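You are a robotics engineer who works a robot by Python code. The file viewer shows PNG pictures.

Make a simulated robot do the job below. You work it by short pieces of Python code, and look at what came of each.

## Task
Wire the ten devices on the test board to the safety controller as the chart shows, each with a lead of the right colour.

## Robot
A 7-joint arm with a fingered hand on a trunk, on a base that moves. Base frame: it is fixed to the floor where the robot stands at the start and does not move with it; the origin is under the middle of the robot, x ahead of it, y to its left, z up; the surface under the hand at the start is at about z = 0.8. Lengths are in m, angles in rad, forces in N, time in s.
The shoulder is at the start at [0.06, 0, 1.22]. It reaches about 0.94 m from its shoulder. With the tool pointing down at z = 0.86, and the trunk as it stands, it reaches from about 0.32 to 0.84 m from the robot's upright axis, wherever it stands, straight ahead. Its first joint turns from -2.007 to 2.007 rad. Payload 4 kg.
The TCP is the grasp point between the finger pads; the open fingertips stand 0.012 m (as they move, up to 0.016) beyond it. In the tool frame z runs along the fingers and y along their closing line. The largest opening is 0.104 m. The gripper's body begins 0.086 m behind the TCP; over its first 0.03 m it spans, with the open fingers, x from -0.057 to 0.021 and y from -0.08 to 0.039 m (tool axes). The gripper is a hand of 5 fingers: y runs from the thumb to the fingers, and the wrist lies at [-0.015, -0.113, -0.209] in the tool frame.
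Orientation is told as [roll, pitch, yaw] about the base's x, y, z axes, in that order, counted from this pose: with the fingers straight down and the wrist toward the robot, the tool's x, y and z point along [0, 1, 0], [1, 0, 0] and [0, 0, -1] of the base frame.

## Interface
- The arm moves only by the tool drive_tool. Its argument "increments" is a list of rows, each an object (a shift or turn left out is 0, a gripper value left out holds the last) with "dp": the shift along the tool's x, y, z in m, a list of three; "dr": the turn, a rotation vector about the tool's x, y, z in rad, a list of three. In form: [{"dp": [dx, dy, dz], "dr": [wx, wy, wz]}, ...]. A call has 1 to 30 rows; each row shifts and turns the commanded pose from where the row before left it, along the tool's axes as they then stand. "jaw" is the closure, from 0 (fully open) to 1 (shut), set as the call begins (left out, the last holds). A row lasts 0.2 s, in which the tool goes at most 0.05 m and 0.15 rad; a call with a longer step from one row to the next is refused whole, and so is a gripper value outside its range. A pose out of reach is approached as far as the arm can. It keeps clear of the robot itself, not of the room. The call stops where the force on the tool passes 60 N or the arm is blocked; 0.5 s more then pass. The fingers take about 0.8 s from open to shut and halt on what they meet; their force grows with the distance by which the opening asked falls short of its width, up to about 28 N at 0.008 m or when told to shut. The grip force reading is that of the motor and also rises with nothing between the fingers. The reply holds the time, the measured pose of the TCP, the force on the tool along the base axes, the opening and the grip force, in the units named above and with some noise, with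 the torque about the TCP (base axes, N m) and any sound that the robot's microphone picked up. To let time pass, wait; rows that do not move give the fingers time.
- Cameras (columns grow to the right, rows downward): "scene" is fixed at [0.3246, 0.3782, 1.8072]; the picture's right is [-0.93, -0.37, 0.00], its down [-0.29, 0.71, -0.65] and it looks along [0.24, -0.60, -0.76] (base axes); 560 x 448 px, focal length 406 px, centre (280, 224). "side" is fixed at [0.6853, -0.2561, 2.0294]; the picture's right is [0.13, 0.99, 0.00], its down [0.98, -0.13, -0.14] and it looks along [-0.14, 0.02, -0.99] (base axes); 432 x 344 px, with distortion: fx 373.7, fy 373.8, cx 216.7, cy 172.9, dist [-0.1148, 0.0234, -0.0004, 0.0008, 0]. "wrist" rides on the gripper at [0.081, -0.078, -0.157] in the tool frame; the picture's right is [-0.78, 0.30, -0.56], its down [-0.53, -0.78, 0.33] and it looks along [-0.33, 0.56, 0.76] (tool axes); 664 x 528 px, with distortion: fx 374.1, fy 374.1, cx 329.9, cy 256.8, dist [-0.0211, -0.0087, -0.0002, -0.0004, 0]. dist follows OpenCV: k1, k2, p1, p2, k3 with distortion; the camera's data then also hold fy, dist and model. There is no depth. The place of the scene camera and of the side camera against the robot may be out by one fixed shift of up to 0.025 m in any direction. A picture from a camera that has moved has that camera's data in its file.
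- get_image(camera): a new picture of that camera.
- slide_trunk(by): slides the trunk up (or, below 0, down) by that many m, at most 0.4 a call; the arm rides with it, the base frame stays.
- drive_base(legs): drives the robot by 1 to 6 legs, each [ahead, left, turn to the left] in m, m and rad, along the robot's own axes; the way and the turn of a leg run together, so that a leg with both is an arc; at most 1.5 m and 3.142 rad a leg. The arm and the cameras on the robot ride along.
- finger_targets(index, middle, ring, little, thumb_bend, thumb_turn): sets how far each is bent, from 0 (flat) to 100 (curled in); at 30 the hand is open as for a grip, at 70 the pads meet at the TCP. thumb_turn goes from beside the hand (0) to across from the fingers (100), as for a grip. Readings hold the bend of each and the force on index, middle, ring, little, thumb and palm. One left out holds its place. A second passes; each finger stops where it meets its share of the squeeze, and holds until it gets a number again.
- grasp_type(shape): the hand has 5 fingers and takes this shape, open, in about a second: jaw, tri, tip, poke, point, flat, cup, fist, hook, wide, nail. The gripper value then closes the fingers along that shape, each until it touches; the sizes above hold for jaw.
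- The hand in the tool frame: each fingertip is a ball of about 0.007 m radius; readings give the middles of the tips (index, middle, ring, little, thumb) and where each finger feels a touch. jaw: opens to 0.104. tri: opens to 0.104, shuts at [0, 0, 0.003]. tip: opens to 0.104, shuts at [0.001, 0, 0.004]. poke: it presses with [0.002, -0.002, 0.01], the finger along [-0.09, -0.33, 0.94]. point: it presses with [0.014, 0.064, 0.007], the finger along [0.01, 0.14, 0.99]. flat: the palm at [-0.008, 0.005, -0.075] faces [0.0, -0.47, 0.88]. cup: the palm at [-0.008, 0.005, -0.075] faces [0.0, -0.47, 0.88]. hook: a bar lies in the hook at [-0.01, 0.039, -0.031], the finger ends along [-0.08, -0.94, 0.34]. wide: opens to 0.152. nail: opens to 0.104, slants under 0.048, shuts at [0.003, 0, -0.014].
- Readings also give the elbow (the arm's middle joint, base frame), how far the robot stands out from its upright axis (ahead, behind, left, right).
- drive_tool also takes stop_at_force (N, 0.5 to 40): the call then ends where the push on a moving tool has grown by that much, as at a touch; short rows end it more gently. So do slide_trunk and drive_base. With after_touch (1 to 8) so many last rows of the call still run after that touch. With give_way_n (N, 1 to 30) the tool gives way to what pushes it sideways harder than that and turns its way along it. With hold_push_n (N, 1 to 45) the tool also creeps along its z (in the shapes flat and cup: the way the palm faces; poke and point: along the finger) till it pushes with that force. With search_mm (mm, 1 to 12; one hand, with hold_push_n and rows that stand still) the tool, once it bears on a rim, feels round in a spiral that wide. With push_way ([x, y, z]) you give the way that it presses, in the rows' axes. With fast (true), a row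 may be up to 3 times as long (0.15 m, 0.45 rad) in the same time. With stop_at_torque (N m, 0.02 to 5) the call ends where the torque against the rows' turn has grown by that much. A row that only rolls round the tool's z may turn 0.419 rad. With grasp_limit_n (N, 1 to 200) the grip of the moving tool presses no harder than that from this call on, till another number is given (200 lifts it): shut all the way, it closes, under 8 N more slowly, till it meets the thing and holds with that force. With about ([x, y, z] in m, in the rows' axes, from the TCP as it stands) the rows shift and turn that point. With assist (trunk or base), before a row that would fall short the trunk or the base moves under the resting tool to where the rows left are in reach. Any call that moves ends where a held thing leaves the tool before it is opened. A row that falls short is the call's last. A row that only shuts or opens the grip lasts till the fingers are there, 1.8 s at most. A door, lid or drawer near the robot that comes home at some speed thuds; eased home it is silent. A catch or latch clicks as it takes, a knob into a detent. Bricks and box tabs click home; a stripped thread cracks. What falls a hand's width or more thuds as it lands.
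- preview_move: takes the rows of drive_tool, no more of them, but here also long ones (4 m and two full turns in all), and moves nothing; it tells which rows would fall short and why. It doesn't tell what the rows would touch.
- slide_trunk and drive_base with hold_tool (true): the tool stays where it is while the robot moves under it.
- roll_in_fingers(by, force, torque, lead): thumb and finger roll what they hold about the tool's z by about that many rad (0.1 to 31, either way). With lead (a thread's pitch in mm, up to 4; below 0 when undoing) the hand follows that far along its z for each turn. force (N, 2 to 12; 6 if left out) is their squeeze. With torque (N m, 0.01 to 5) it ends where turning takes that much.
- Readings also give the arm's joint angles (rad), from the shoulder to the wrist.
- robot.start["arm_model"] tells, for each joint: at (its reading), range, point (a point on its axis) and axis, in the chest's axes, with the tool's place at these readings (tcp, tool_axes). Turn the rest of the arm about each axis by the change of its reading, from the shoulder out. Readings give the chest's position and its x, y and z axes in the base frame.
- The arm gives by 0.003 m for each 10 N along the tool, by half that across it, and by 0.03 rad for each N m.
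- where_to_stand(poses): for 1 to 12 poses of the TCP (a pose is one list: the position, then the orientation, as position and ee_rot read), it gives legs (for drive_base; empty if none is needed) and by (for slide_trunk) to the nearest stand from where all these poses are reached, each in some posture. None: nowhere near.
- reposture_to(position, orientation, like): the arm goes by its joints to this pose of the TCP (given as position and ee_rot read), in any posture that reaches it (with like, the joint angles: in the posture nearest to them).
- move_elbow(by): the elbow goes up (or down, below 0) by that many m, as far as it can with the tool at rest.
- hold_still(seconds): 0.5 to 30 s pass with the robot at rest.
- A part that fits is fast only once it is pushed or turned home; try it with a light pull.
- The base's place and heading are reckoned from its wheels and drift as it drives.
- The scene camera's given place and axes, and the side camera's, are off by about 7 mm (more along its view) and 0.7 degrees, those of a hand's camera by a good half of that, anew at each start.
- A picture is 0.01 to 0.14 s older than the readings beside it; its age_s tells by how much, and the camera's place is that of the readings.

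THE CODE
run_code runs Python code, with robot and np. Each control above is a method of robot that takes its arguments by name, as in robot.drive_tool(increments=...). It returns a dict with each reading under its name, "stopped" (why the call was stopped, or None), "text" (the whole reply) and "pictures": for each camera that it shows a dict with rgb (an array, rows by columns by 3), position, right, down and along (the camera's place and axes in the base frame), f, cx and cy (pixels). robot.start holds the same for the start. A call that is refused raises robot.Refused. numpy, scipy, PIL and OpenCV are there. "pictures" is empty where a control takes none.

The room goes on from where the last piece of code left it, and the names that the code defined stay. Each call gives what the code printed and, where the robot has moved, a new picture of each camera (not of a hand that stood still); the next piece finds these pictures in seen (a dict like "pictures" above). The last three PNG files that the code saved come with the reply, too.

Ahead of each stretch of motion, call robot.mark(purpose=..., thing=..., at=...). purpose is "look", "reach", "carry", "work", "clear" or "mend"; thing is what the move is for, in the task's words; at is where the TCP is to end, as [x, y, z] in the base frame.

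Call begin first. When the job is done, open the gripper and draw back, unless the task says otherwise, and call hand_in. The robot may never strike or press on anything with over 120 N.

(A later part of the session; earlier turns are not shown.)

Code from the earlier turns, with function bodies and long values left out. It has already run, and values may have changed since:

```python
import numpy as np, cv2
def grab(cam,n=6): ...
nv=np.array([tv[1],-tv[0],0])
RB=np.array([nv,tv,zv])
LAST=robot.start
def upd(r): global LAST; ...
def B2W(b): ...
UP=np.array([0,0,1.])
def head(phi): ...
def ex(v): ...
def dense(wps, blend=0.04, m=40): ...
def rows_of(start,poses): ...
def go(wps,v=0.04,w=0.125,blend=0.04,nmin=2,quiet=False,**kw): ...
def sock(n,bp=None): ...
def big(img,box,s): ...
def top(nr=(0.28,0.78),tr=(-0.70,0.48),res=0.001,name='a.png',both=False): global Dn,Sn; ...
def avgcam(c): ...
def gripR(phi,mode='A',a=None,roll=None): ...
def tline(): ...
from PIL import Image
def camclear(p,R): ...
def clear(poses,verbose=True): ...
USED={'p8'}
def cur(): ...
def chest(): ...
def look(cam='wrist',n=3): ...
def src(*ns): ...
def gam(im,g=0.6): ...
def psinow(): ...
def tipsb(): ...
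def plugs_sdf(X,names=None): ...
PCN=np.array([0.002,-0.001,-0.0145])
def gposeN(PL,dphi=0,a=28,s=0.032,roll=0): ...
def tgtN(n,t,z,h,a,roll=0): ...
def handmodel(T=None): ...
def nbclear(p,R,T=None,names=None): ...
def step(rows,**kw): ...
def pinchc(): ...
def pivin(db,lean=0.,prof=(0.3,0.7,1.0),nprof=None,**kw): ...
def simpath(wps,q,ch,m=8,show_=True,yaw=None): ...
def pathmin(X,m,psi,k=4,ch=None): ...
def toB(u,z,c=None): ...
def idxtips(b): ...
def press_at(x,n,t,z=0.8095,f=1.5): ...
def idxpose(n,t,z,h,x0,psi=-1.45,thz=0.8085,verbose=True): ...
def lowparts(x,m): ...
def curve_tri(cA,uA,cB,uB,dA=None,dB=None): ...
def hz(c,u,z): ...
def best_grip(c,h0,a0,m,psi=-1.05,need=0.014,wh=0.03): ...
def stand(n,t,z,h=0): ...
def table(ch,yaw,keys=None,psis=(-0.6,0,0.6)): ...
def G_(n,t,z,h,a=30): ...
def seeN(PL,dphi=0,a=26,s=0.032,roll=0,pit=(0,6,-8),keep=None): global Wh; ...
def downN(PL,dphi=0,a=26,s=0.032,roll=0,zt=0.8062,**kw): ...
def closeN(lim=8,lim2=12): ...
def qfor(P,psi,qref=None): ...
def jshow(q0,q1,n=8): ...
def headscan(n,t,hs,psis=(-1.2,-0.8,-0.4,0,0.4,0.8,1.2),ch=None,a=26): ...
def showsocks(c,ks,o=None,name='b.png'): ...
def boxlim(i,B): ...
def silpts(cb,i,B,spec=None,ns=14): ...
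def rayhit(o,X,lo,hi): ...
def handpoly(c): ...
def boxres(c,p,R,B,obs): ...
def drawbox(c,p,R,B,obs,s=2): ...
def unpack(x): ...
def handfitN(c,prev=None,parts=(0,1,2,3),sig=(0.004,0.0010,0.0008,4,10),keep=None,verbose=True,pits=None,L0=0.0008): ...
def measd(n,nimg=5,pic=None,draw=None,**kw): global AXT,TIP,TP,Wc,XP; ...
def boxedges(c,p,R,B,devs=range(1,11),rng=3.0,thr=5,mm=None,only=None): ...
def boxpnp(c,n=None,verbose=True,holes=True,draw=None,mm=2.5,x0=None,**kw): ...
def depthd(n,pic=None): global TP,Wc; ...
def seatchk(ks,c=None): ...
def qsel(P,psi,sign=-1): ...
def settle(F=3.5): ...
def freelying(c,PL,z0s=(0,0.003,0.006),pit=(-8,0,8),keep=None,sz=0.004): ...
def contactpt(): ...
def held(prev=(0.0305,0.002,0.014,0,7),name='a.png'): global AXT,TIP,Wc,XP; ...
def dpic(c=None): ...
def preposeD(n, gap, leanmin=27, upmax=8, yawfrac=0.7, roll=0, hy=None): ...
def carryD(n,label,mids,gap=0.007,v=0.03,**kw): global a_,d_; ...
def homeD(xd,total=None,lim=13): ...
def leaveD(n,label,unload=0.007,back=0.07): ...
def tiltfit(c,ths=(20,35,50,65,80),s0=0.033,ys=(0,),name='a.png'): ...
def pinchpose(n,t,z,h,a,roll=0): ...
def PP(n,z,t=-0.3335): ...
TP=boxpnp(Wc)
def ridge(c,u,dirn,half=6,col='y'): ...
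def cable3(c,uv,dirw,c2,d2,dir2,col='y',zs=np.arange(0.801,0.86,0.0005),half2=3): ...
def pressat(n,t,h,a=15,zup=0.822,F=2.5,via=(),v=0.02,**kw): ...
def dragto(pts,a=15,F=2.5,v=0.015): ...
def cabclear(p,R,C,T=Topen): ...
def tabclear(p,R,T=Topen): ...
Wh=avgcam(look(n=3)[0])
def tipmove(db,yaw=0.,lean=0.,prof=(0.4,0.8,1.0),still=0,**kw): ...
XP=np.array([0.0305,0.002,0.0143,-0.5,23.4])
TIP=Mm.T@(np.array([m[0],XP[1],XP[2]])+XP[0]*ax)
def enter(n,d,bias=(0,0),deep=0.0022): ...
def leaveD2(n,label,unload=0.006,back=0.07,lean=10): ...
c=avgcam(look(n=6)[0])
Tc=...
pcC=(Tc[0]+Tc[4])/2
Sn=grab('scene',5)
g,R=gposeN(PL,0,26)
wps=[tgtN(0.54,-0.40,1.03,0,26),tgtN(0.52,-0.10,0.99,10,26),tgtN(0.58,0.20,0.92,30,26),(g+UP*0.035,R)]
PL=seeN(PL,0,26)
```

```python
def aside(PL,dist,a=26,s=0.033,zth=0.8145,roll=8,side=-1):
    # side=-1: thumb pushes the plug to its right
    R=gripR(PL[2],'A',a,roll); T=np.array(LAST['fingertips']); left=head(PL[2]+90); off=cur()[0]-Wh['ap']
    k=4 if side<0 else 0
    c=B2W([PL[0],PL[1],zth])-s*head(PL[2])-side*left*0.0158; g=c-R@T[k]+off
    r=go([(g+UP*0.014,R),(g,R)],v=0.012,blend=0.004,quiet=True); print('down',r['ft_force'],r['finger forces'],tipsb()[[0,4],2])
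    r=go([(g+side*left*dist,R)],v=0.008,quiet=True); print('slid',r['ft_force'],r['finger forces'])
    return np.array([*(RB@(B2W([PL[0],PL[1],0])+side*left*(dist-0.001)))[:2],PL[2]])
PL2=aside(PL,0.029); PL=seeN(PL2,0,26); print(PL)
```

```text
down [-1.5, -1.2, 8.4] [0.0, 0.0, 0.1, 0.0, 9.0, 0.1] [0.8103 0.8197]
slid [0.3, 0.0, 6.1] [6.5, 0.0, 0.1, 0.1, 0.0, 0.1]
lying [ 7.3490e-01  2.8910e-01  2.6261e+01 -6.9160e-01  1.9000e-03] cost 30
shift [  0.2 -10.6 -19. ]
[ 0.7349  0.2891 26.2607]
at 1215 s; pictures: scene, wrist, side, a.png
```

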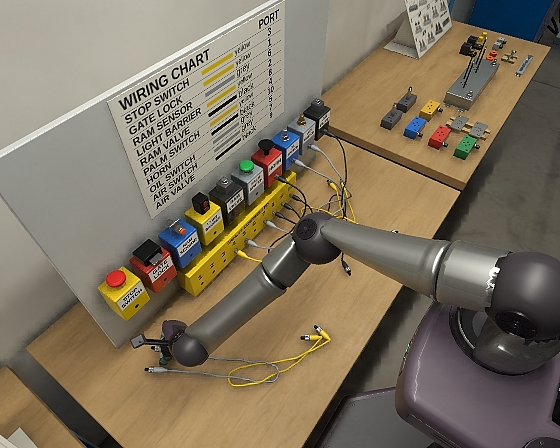

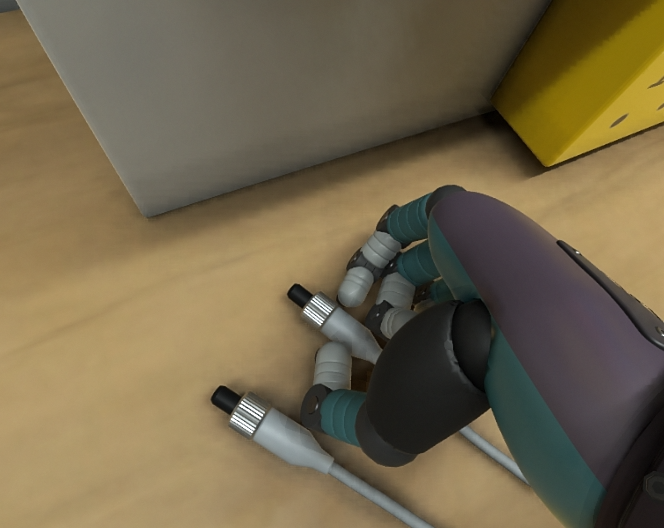

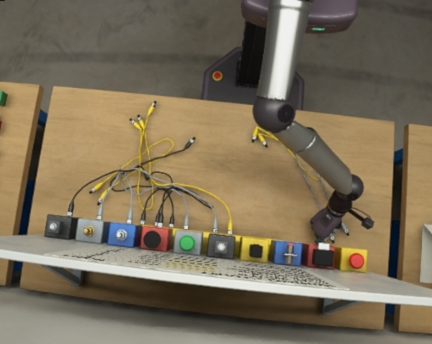

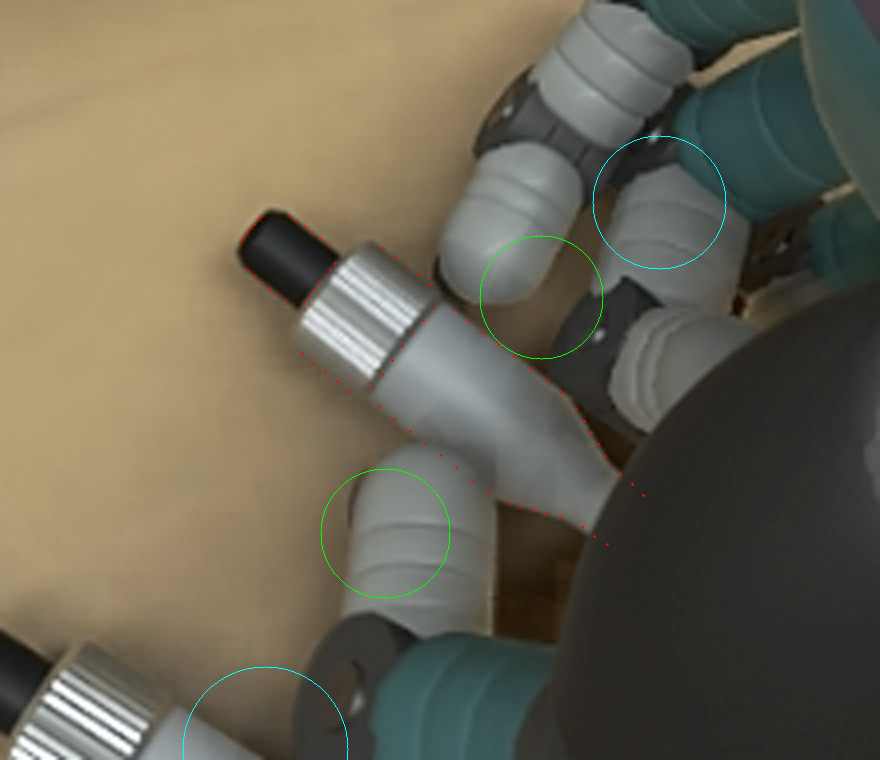

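```python
def downN2(PL,dphi=0,a=26,s=0.033,zt=0.8078,lift=0.004):
    p,R0=cur(); R=gripR(PL[2]+dphi,'A',a,0); off=p-Wh['ap']
    # the fingers close about 2 mm towards the thumb
    g=B2W([PL[0],PL[1],zt])-s*head(PL[2])-R@np.array([PCN[0],PCN[1],pinchc()[2]])+off
    f=max(0,LAST['ft_force'][2]); dz=UP*f*0.0003
    r=go([(p+UP*lift+(g-p)*0.2,R0),(g+UP*(lift+0.001)+dz,R),(g+dz,R)],v=0.007,w=0.08,blend=0.002,quiet=True); print('F',r['ft_force'],r['finger forces'],tipsb()[[0,4],2]); return r
downN2(PL,8); settle(); closeN(); held(); print('delta',dpic())
```

```text
F [-0.4, -0.4, 0.1] [0.0, 0.0, 0.0, 0.0, 0.2, 0.0] [0.8089 0.8088]
  lower: F [-0.8, -1.0, 1.6] [0.5, 0.0, 0.0, 0.0, 1.4, 0.1] [0.8079 0.8078]
  lower: F [0.6, -0.5, 4.9] [1.4, 0.0, 0.1, 0.0, 3.5, 0.0] [0.8077 0.8085]
shut 8.3 0.0112 [9.4, 0.0, 0.1, 0.0, 7.3, 0.0] [0.6, -1.0, 4.6] [0.8076 0.8076]
lift None 5.3 0.01 [5.5, 0.1, 0.0, 0.1, 5.5, 0.1] [0.818  0.8187]
   idx [ -4.1 -12.   14.3] thb [-6.  14.6 14.8] touch [-3.5 -6.6 13.8] [-5.1  7.3 13.5]
hand: s,L,U,yaw,pitch [33.2  1.9 15.6 -3.3  7.1] sd [0.1 0.2 0.4 0.3 0.7] spread [0.  0.  0.  0.1 0.1] 2 finger mid [-5.1  1.3 14.5] cost 17
delta by touch -2.2
delta 0.24693815827414042
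at 1220 s; pictures: scene, wrist, side, a.png
```

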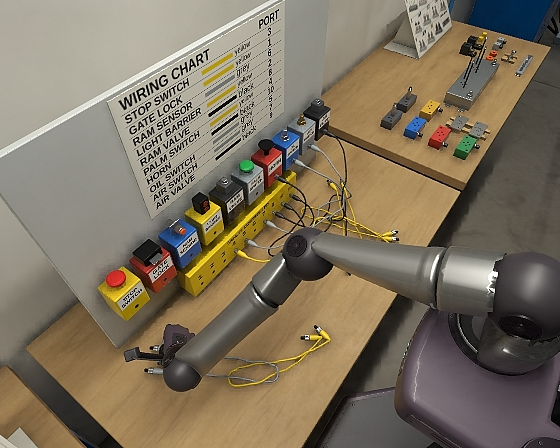

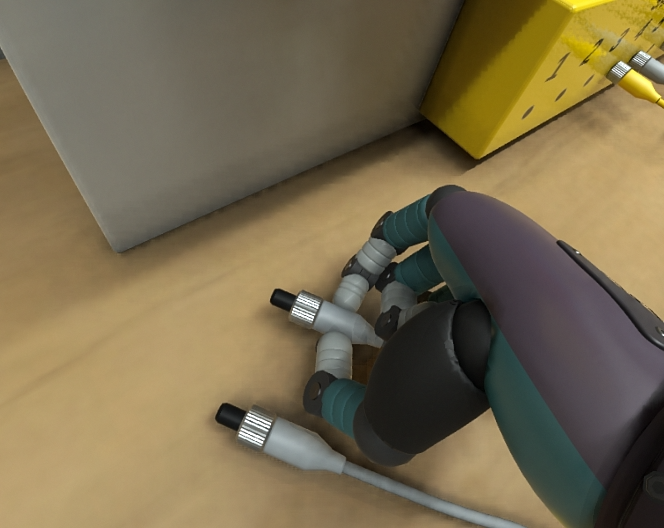

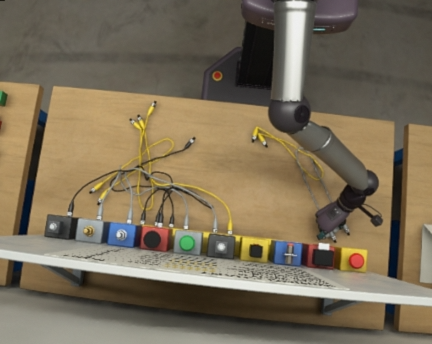

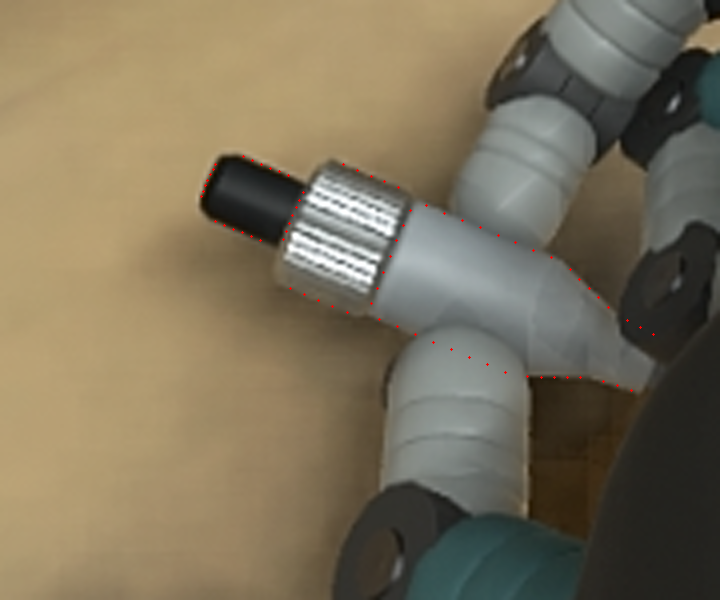

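```python
def preposeP(n,gap,roll,leanmin=31,upmax=7,yawfrac=0.7):
    up=float(np.clip(leanmin-(33-XP[4]),0,upmax)); R=gripR(-yawfrac*XP[3],'A',33-XP[4]+up,roll)
    return sock(n)-gap*nv-R@TIP,R
pp,Rp=preposeP('p6',0.012,6)
wps=[pinchpose(0.685,0.255,0.865,28,27),pinchpose(0.672,0.12,0.895,5,30),pinchpose(0.655,-0.04,0.90,-12,31),pinchpose(0.655,-0.175,0.90,-20,31),(pp+UP*0.035-nv*0.01,Rp),(pp+UP*0.012,Rp),(pp,Rp)]
D=dense([cur()]+wps,0.02,m=6); print(min(clear([w_],False) for w_ in D[3:]),min(nbclear(*w_) for w_ in D))
q=simpath(wps,np.array(LAST['joint angles']),chest()[0])
```

```text
0.03532750551221554 (0.5, 'index')
0 [0.689 0.256 0.85 ] [ 0.02  1.9   1.12  1.17  0.64 -1.35 -0.32] margin 0.65 step 0.03 E [0.45 0.02 1.21] W [0.54 0.3  1.03] arm/board 0.139 hand 0.028 chest 0.227
1 [0.676 0.119 0.88 ] [ 0.27  1.87  1.12  1.36  0.67 -1.58 -0.09] margin 0.43 step 0.03 E [ 0.44 -0.07  1.22] W [0.55 0.22 1.05] arm/board 0.146 hand 0.049 chest 0.225
2 [ 0.659 -0.042  0.885] [ 0.59  1.84  1.07  1.46  0.69 -1.61 -0.  ] margin 0.40 step 0.04 E [ 0.4  -0.17  1.23] W [0.56 0.09 1.06] arm/board 0.130 hand 0.047 chest 0.200
3 [ 0.659 -0.178  0.885] [ 0.8   1.8   1.03  1.4   0.7  -1.48 -0.08] margin 0.41 step 0.03 E [ 0.36 -0.22  1.24] W [ 0.58 -0.03  1.06] arm/board 0.111 hand 0.052 chest 0.184
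4 [ 0.689 -0.141  0.862] [ 0.85  1.78  0.96  1.44  0.58 -1.13 -0.25] margin 0.57 step 0.05 E [ 0.35 -0.24  1.25] W [ 0.57 -0.05  1.04] arm/board 0.114 hand 0.053 chest 0.175
5 [ 0.699 -0.141  0.839] [ 0.81  1.83  0.96  1.34  0.56 -1.09 -0.25] margin 0.88 step 0.01 E [ 0.36 -0.22  1.23] W [ 0.58 -0.05  1.02] arm/board 0.120 hand 0.044 chest 0.176
6 [ 0.699 -0.141  0.827] [ 0.8   1.85  0.95  1.31  0.55 -1.07 -0.25] margin 0.85 step 0.00 E [ 0.36 -0.22  1.22] W [ 0.58 -0.05  1.01] arm/board 0.120 hand 0.036 chest 0.180
at 1220 s; pictures: none, as the robot has not moved
```

```python
robot.mark(purpose='carry',thing='grey lead to port 6',at=[float(x) for x in pp])
r=go(wps[:-1],v=0.035,blend=0.025,jaw=1.0,grasp_limit_n=16); tline(); print('psi',psinow())
d_,a_=measd('p6'); print('delta',dpic()); print(nbclear(*TP))
```

```text
rows 19 err mm [ 1.8 -0.5 -2.2] deg 0.15
TCP(board) [ 0.7012 -0.1412  0.8372] {'t': 1224.8, 'stopped': None, 'ft_force': [0.3, 0.2, 0.3], 'finger_gap': 0.008, 'grip_force': 7.3, 'joint angles': [0.806, 1.84, 0.962, 1.33, 0.557, -1.086, -0.253]}
   idx [ -4.5 -10.9  12.4] thb [-6.2 14.7 14.2] touch [-4.5 -6.4 12.7] [-6.4  8.6 13.4]
psi 1.23
hand: s,L,U,yaw,pitch [33.6  2.1 14.6  1.1  7.2] sd [0.1 0.2 0.4 0.3 0.7] spread [0.  0.  0.  0.1 0.1] 3 finger mid [-5.3  1.9 13.3] cost 23
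pnp ['p6'] shift mm [-0.2 -0.3  0. ] mrad [ 0.  -0.  -0.1] max res 0.0
socket - tip [10.4 -2.  -9.9] yaw/pitch [2.8 5.5] hand yaw 2.3 lean 30.9 cam 0.039
delta 1.068845265698334
(5.5, 'index')
at 1225 s; pictures: scene, wrist, side, a.png
```

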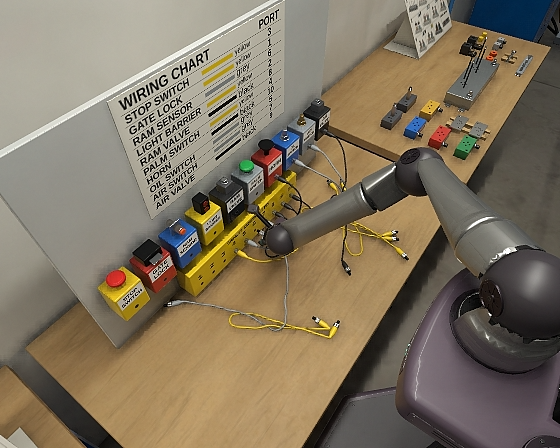

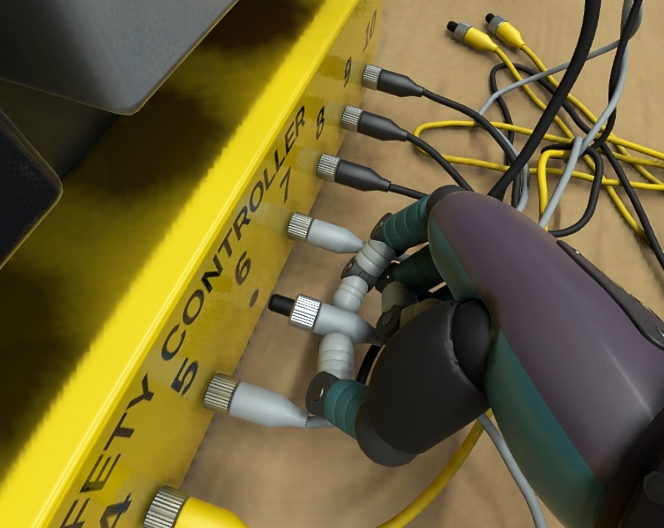

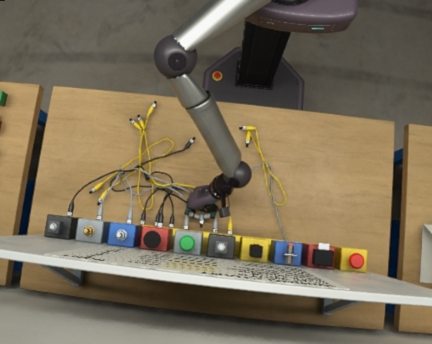

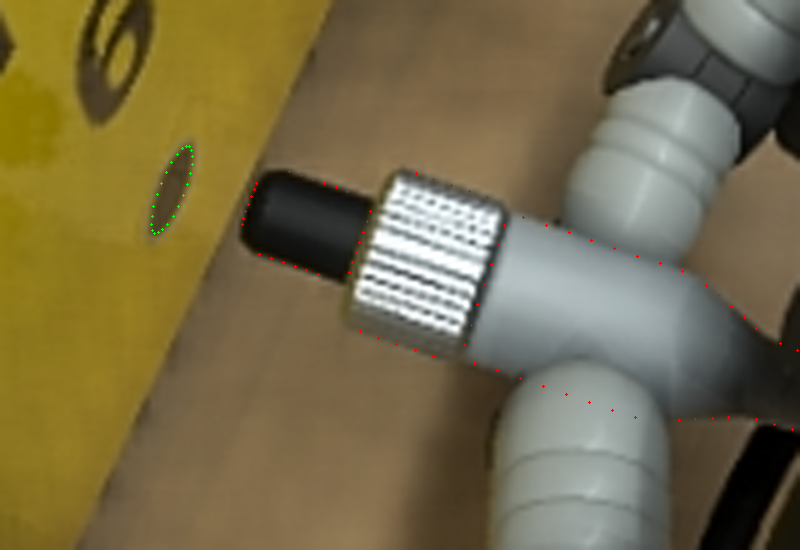

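```python
def lr(p,R,l='p5',r_='p7'):
    m=handmodel(); X=(p+m[0]@R.T)@RB.T; return ((plugs_sdf(X,[l])-m[1]).min()*1e3).round(1),((plugs_sdf(X,[r_])-m[1]).min()*1e3).round(1)
p,R=TP
for dr in (-2,0,2):
  for yaw in (-2.8,):
    for gap,ln in ((0.003,0),(-0.002,0),(-0.010,-5),(-0.010,0)):
        S=ex(nv*np.radians(dr))@ex(UP*np.radians(yaw))@R; 
        if gap<-0.005:
            S=S@ex(np.array([0,np.radians(ln),0])); pt=sock('p6')-nv*(gap+XP[0])-S@pinchc()
        else: pt=sock('p6')-nv*gap-S@TIP
        print(dr,yaw,gap,ln,lr(pt,S),'cam %.3f'%camclear(pt,S))
```

```text
-2 -2.8 0.003 0 (np.float64(-2.2), np.float64(-0.8)) cam 0.029
-2 -2.8 -0.002 0 (np.float64(-3.7), np.float64(-2.1)) cam 0.024
-2 -2.8 -0.01 -5 (np.float64(-1.9), np.float64(-0.6)) cam -0.000
-2 -2.8 -0.01 0 (np.float64(-2.3), np.float64(-0.8)) cam 0.016
0 -2.8 0.003 0 (np.float64(-1.1), np.float64(-1.7)) cam 0.029
0 -2.8 -0.002 0 (np.float64(-2.5), np.float64(-2.9)) cam 0.024
0 -2.8 -0.01 -5 (np.float64(-0.5), np.float64(-1.9)) cam -0.000
0 -2.8 -0.01 0 (np.float64(-1.0), np.float64(-2.0)) cam 0.016
2 -2.8 0.003 0 (np.float64(0.0), np.float64(-2.5)) cam 0.029
2 -2.8 -0.002 0 (np.float64(-1.3), np.float64(-3.7)) cam 0.024
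2 -2.8 -0.01 -5 (np.float64(0.8), np.float64(-3.1)) cam -0.000
2 -2.8 -0.01 0 (np.float64(0.4), np.float64(-3.2)) cam 0.016
at 1225 s; pictures: none, as the robot has not moved
```

```python
def tipmove(db,yaw=0.,lean=0.,roll=0.,prof=(0.4,0.8,1.0),nprof=None,still=0,**kw):
    p,R=cur(); T0=p+R@TIP; ps=[]
    for i,s in enumerate(list(prof)+[1.0]*still):
        S=ex(nv*np.radians(roll)*s)@ex(UP*np.radians(yaw)*s)@R@ex(np.array([0,np.radians(lean)*s,0])); v=np.array(db)*s
        if nprof is not None and i<len(nprof): v[0]=db[0]*nprof[i]
        ps.append((T0+B2W(v)-S@TIP,S))
    r=upd(robot.drive_tool(increments=rows_of((p,R),ps),**kw)); print('F',(RB@np.array(r['ft_force'])).round(1),'grip',r['grip_force'],r['finger forces'],r['stopped'],'HEARD',r.get('heard')); tline(); return r
robot.mark(purpose='work',thing='grey lead plug into port 6',at=[float(x) for x in pp+nv*0.022])
tipmove([0.0066,-0.0017,-0.0094],yaw=-2.8,lean=-4.5,roll=-0.5,prof=(0.3,0.6,0.85,1.0),stop_at_force=4)
d_,a_=measd('p6'); print(lr(*TP))
```

```text
F [-0.7  0.   1.2] grip 6.8 [8.5, 0.0, 0.1, 0.0, 8.7, 0.0] None HEARD None
   idx [ -4.5 -10.9  12.4] thb [-6.2 14.7 14.2] touch [-4.7 -5.5 12.2] [-6.7  7.7 13.4]
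hand: s,L,U,yaw,pitch [33.6  1.9 14.3  1.7  8. ] sd [0.1 0.2 0.4 0.3 0.6] spread [0.  0.1 0.2 0.7 1.5] 6 finger mid [-5.3  1.9 13.3] cost 22
pnp ['p6'] shift mm [ 0.3  0.3 -0. ] mrad [-0.   0.   0.1] max res 0.0
socket - tip [ 5.2 -0.2  0. ] yaw/pitch [1.1 1.8] hand yaw -0.4 lean 26.4 cam 0.017
(np.float64(1.2), np.float64(0.0))
at 1226 s; pictures: scene, wrist, side, a.png
```

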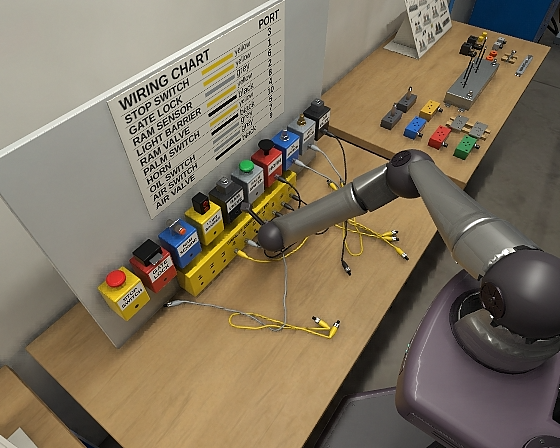

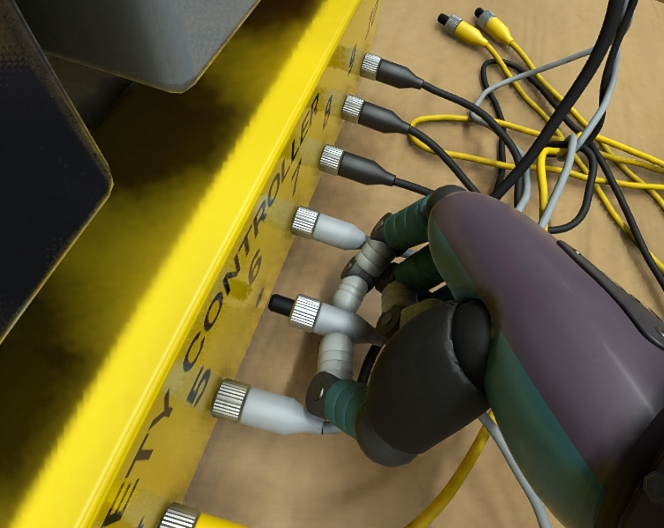

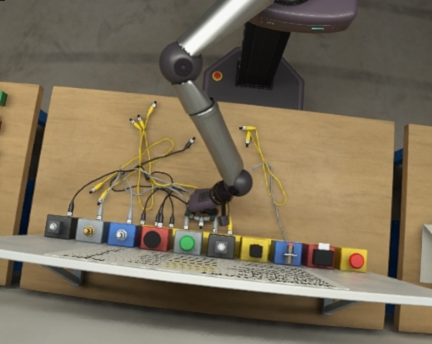

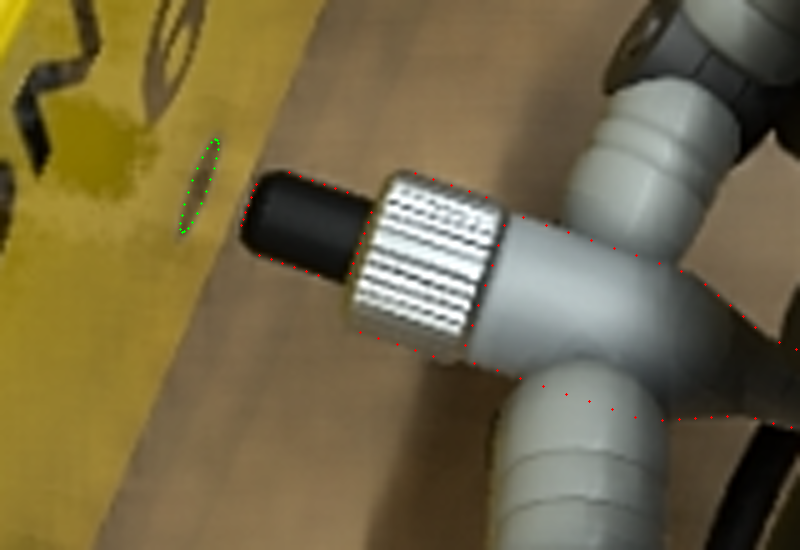

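```python
xd,P_=enter('p6',d_,bias=(0.0002,0.0004),deep=0.003); print(LAST['finger forces'],lr(*TP))
```

```text
adv [ 8.4 -0.4  1. ] F [-3.  -1.2  0.7] grip 13.4 None HEARD None
   idx [ -3.4 -12.   12.8] thb [-7.  12.5 13.5] touch [-3.2 -6.7 13.3] [-6.   7.6 14. ]
no socket seen
   pinch-socket [-30.3  -2.   -1.2] | depth,yaw,pitch,t,z [ 2.3  2.2  3.3 -0.  -0. ] cost 14
[11.1, 0.1, 0.0, 0.0, 11.2, 0.1] (np.float64(1.3), np.float64(-1.3))
at 1228 s; pictures: scene, wrist, side, a.png
```

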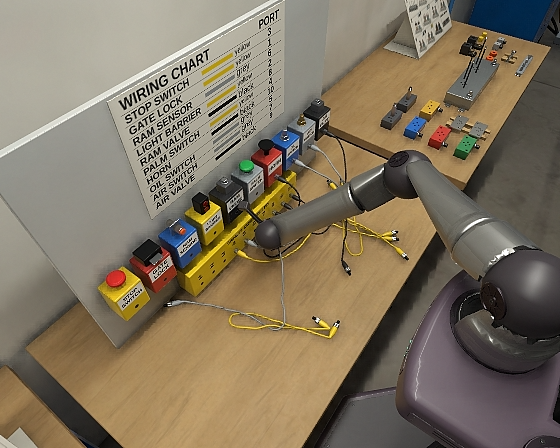

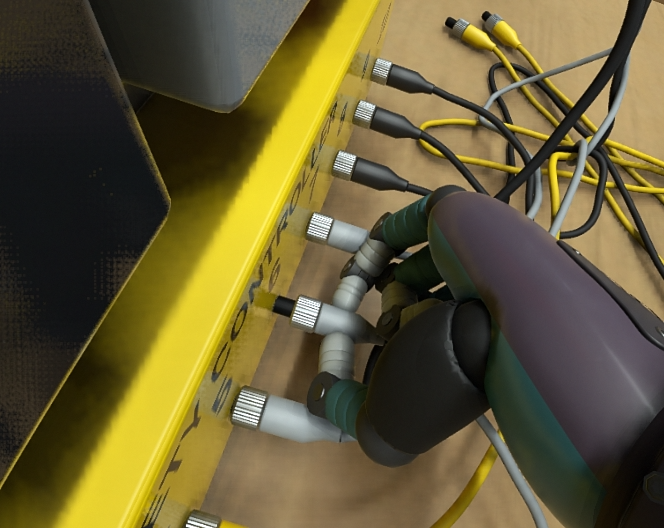

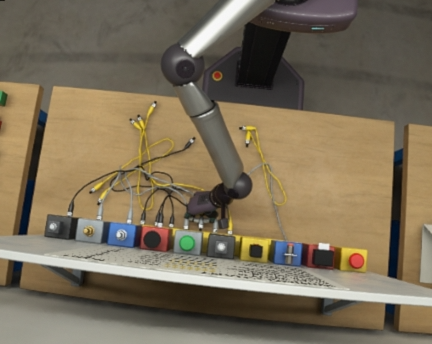

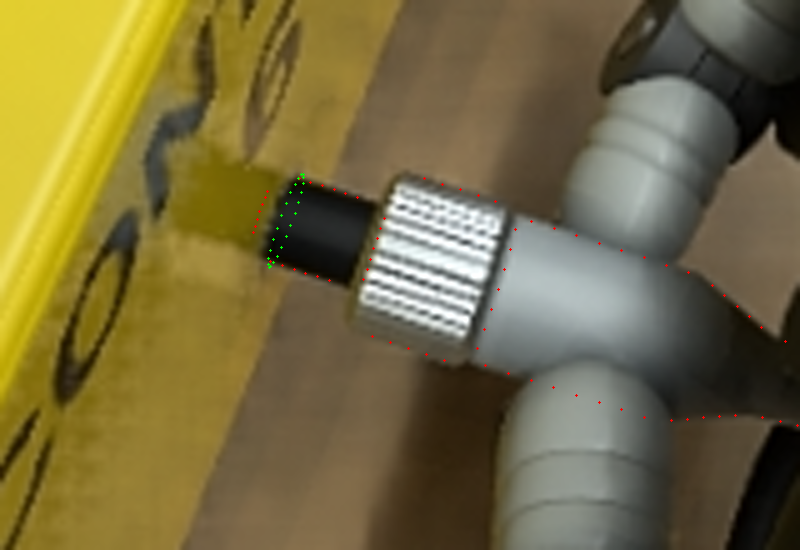

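```python
pivin([0.003,0.0012,0.0012],lean=4,prof=(0.4,0.8,1.0),jaw=1.0,grasp_limit_n=13)
xd,P_=depthd('p6'); print(LAST['finger forces'],lr(*TP))
```

```text
pinch adv [2.3 1.7 0. ] F [-4.1 -2.   0.8] grip 12.8 None HEARD None cam 0.018 (-0.8, 'thumbp')
   idx [ -4.6 -11.7  12.5] thb [-7.2 13.6 13.2] touch [-4.7 -6.4 12.8] [-8.1  8.4 12.8]
no socket seen
   pinch-socket [-29.3  -0.8  -0.9] | depth,yaw,pitch,t,z [ 3.8  1.7  2.7 -0.  -0. ] cost 19
[14.3, 0.0, 0.1, 0.0, 14.9, 0.0] (np.float64(-0.1), np.float64(-0.7))
at 1229 s; pictures: scene, wrist, side, a.png
```

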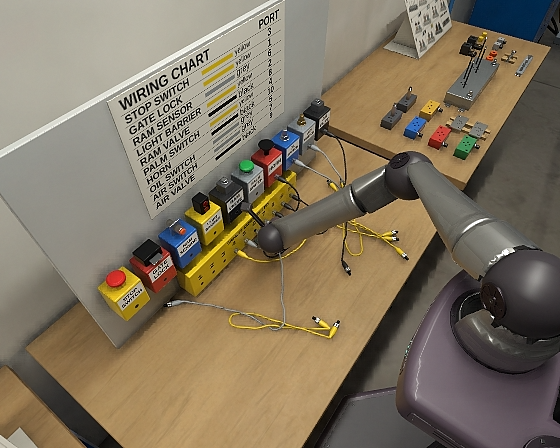

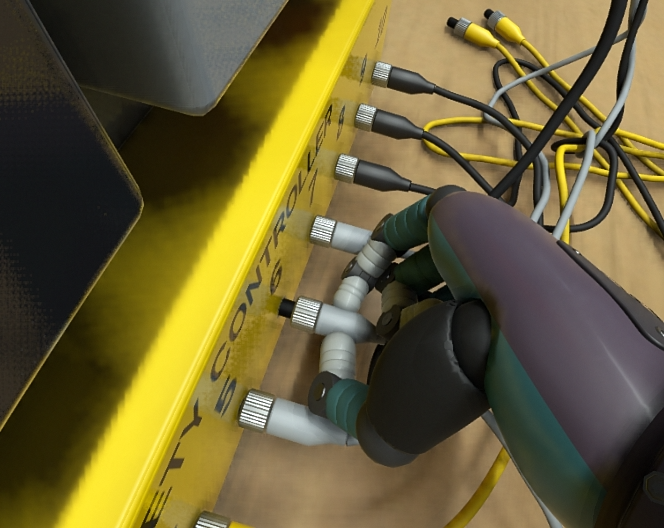

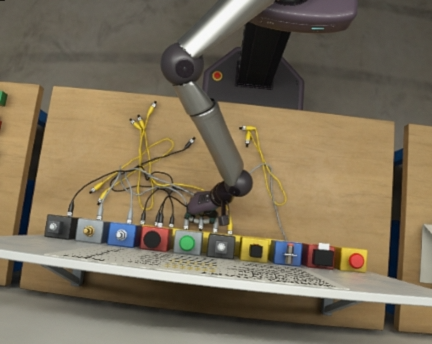

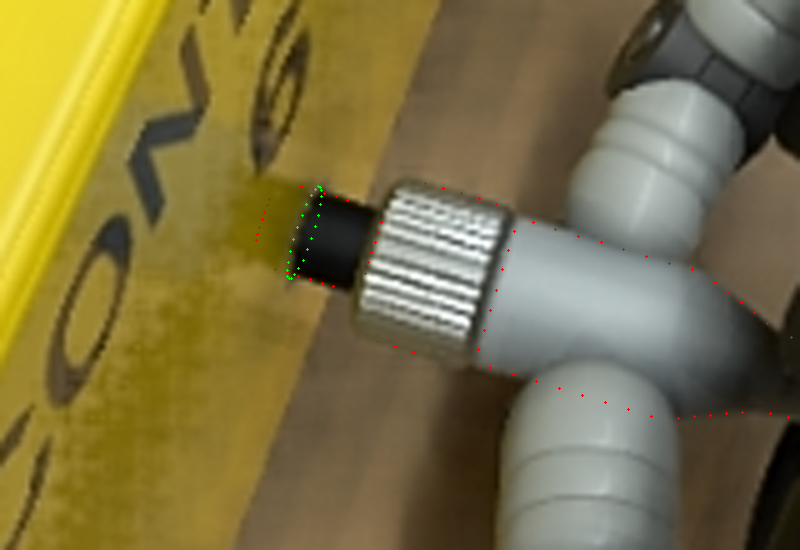

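```python
r=homeD(np.array([0.0042,-0.8,1.8]),total=0.0135); print(lr(*cur()))
```

```text
push 13.5 mm, t -0.3 z 0.7
adv [ 7.7 -1.   1.6] F [-14.6   0.3   1.8] grip 12.7 None HEARD snap
   idx [ -4.6 -11.7  12.5] thb [-8.6 13.1 13.8] touch [-5.  -6.8 12. ] [-8.4  7.9 12.4]
[19.1, 0.1, 0.1, 0.0, 16.2, 0.0]
(np.float64(-0.1), np.float64(-1.4))
at 1230 s; pictures: scene, wrist, side, a.png
```

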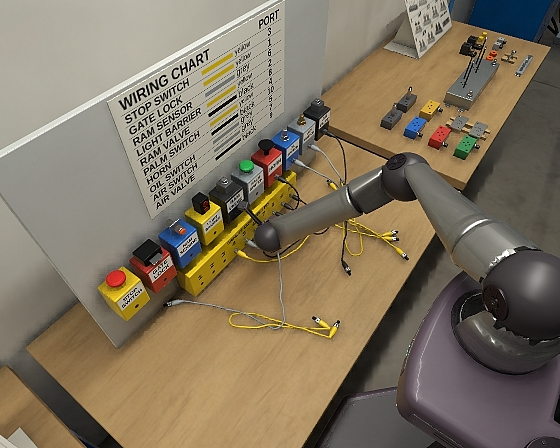

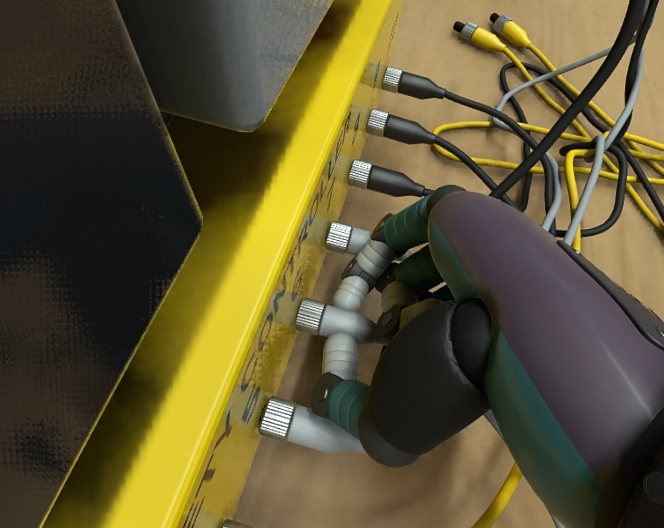

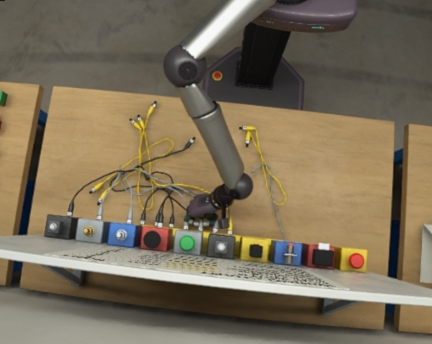

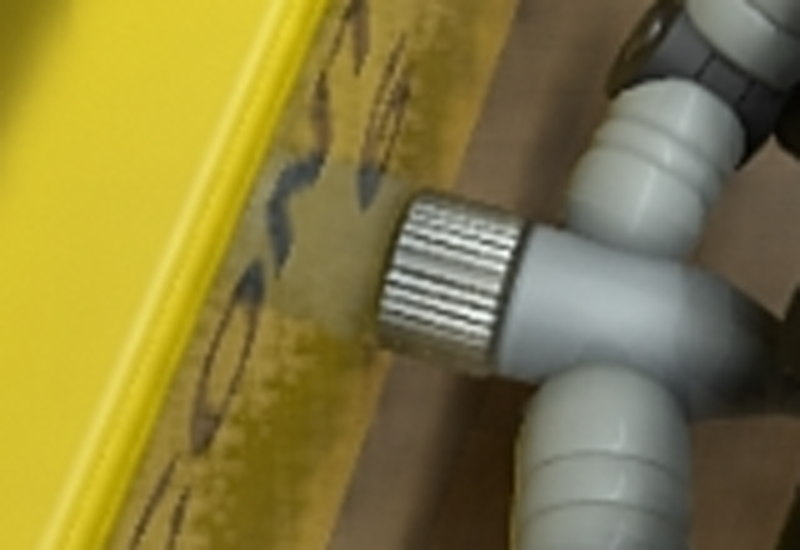

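```python
USED.add('p6'); p,R=cur(); robot.mark(purpose='clear',thing='grey lead plug in port 6',at=[float(x) for x in p+UP*0.05-nv*0.03])
r=step([[-0.0035,0,0],[-0.003,0,0]]); print(r['finger forces'])
r=step([[0,0,0],[0,0,0]],jaw=1.0,grasp_limit_n=2); print(r['finger forces'],r['finger_gap'])
```

```text
adv [0.7 0.8 0.7] F [-4.7 -0.3  0.2] grip 12.8 None HEARD None
   idx [ -4.6 -11.7  12.5] thb [-8.8 13.2 14.1] touch [-4.7 -7.1 12. ] [-7.5  8.3 12.8]
[17.1, 0.0, 0.1, 0.1, 14.2, 0.0]
adv [-0.6  0.2  0.4] F [-3.4  0.1  0.1] grip 2.5 None HEARD None
   idx [ -4.6 -11.7  12.5] thb [-6.2 13.9 13.5] touch [-4.3 -6.8 12.9] [-7.5  8.3 14.1]
[7.5, 0.0, 0.0, 0.0, 6.9, 0.1] 0.0083
at 1232 s; pictures: scene, wrist, side
```

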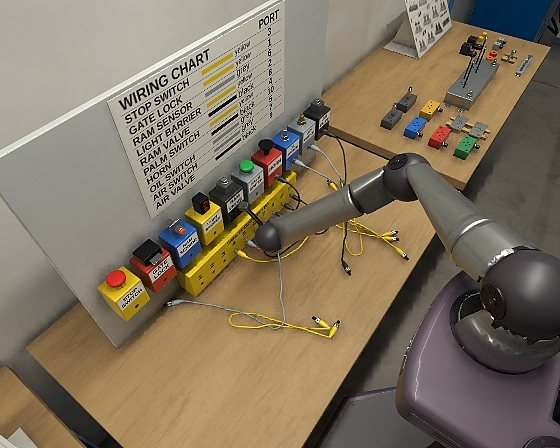

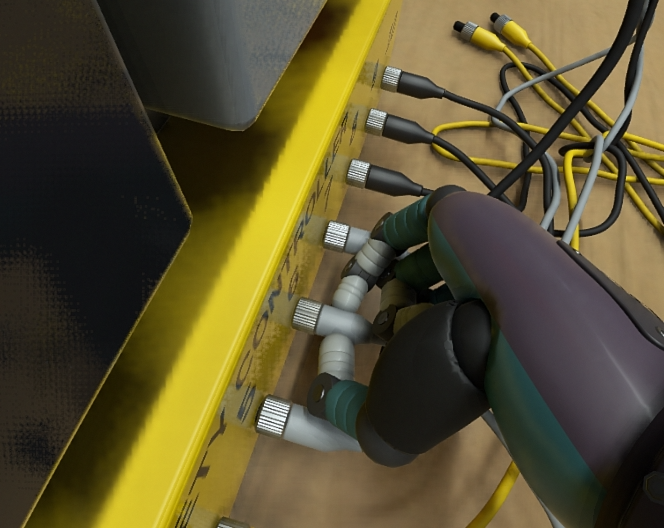

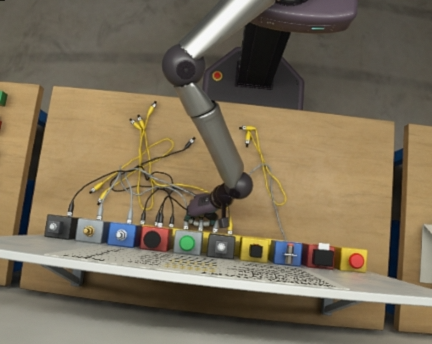

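```python
r=step([[-0.0005,0,0.001],[-0.0005,0,0.002],[-0.0005,0,0.003],[0,0,0.004],[0,0,0.005]],jaw=0.88,stop_at_force=9); print(r['finger forces'],r['finger_gap'])
```

```text
adv [-1.5  0.7 14.2] F [-0.6 -0.2 -1.1] grip 0.0 None HEARD None
[0.1, 0.1, 0.1, 0.0, 0.0, 0.0] 0.0136
at 1233 s; pictures: scene, wrist, side
```

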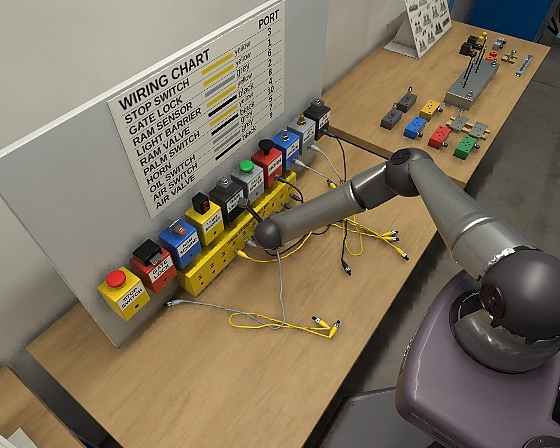

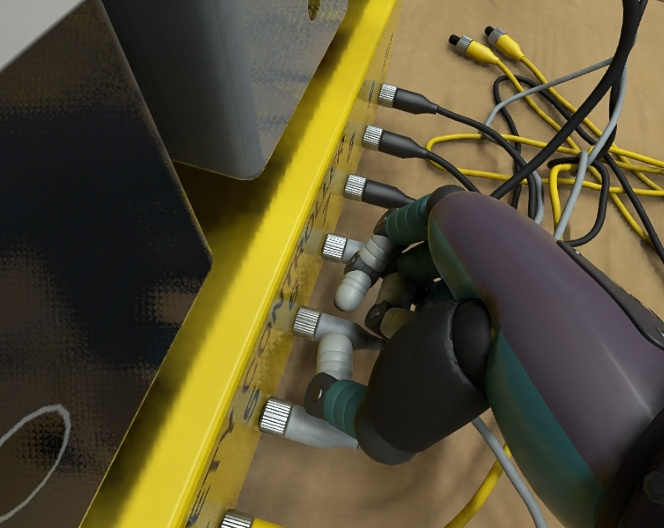

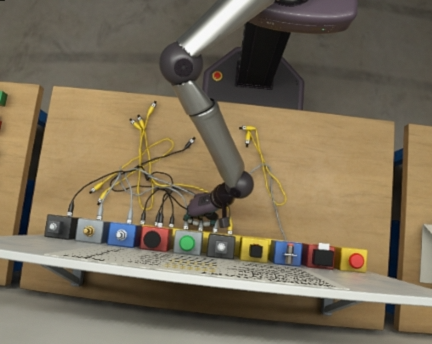

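```python
p,R=cur()
r=go([(p+UP*0.025-nv*0.012,R),tgtN(0.655,-0.115,0.915,0,30)],v=0.025,blend=0.015,jaw=0.80,grasp_limit_n=8)
seatchk(['p5','p6','p7','p8'])
top((0.30,0.78),(-0.15,0.40),0.0006,'a.png',both=True)
```

```text
rows 6 err mm [ 0.2 -0.   2.4] deg 0.12
TCP(board) [ 0.6607 -0.116   0.9038] {'t': 1234.8, 'stopped': None, 'ft_force': [0.6, -0.5, -0.7], 'finger_gap': 0.021, 'grip_force': 0.1, 'joint angles': [0.806, 1.717, 0.974, 1.597, 0.602, -1.372, -0.176]}
pnp ['d5', 'd6'] shift mm [-0.4 -0.3 -1. ] mrad [0.3 0.2 0. ] max res 0.1
p5 depth,yaw,pitch,t,z [10.9  4.4 11.   0.  -0.1] cost -1
p6 depth,yaw,pitch,t,z [12.4  6.2 11.2 -0.4 -0.1] cost 9
p7 depth,yaw,pitch,t,z [ 9.5  1.2 -0.1  0.   0.1] cost 4
p8 depth,yaw,pitch,t,z [10.2 -1.7 -2.   0.1 -0.1] cost -5
at 1235 s; pictures: scene, wrist, side, b.png, a.png
```

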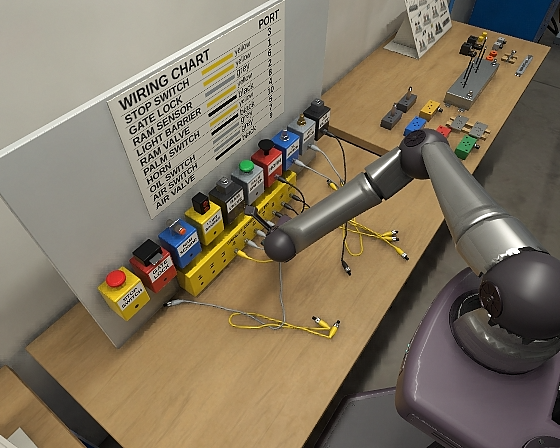

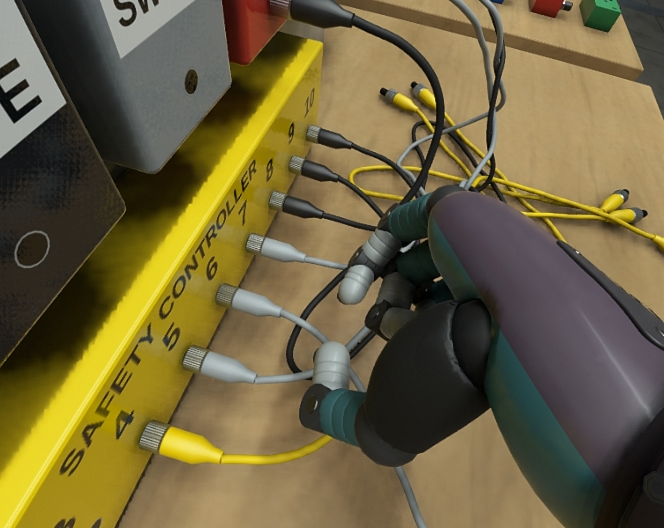

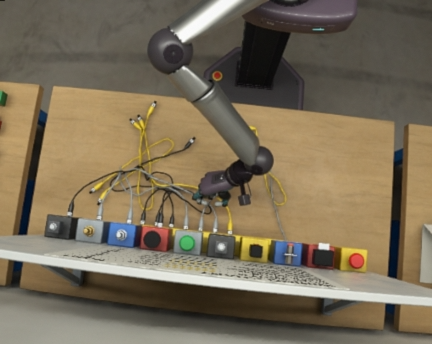

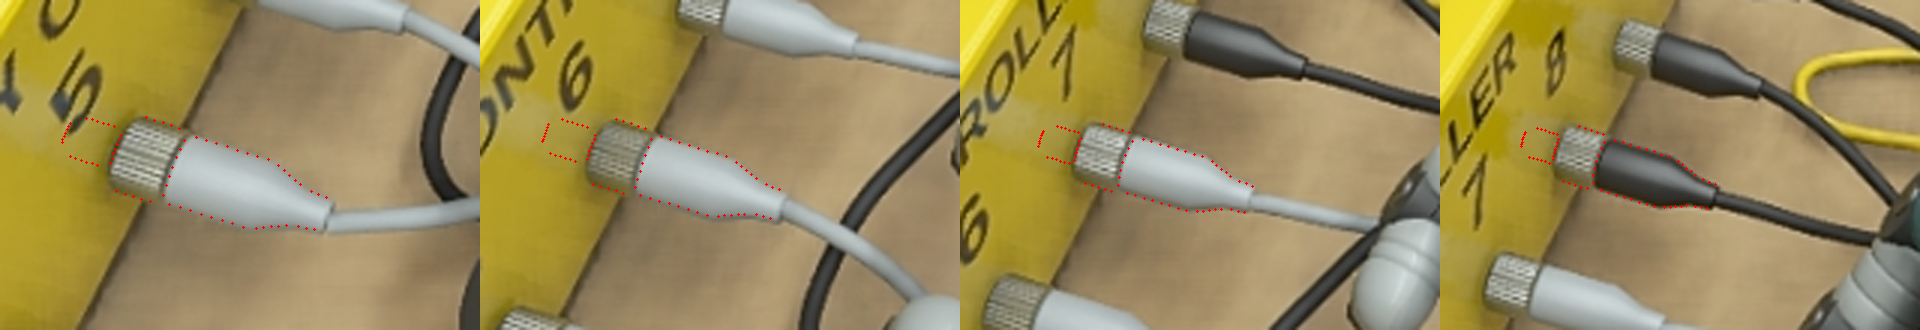

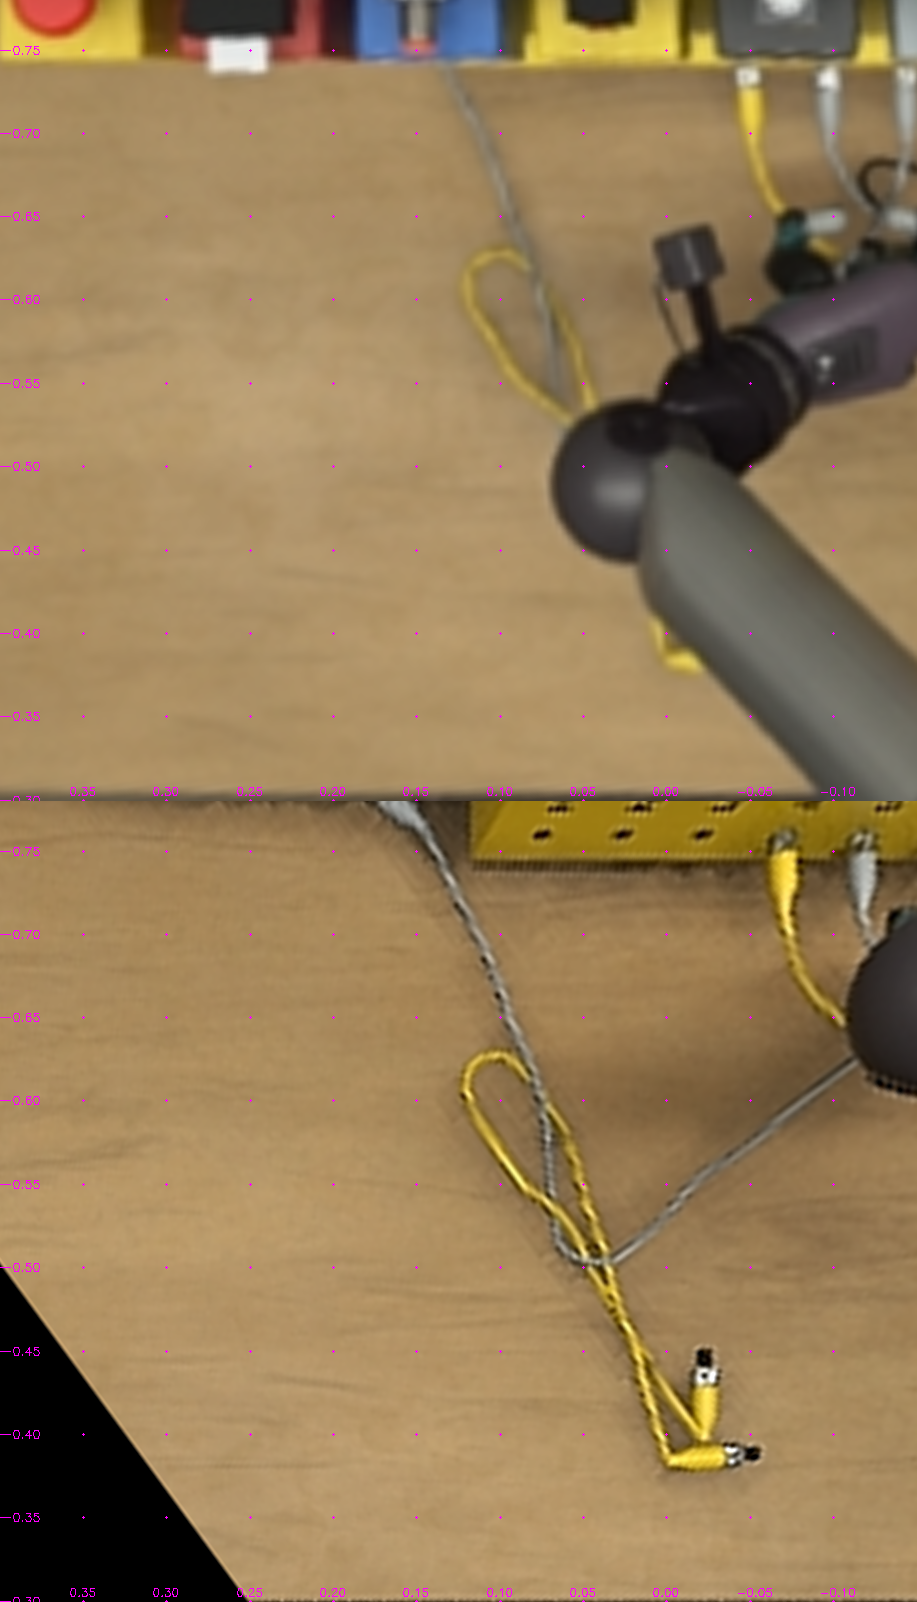

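```python
c=avgcam(look(n=8)[0]); Image.fromarray(big(gam(c['rgb'],0.8),(120,170,380,480),4)).save('a.png')
Image.fromarray(big(Sn['rgb'],(140,250,360,360),5)).save('b.png')
```

```text
at 1235 s; pictures: a.png, b.png
```

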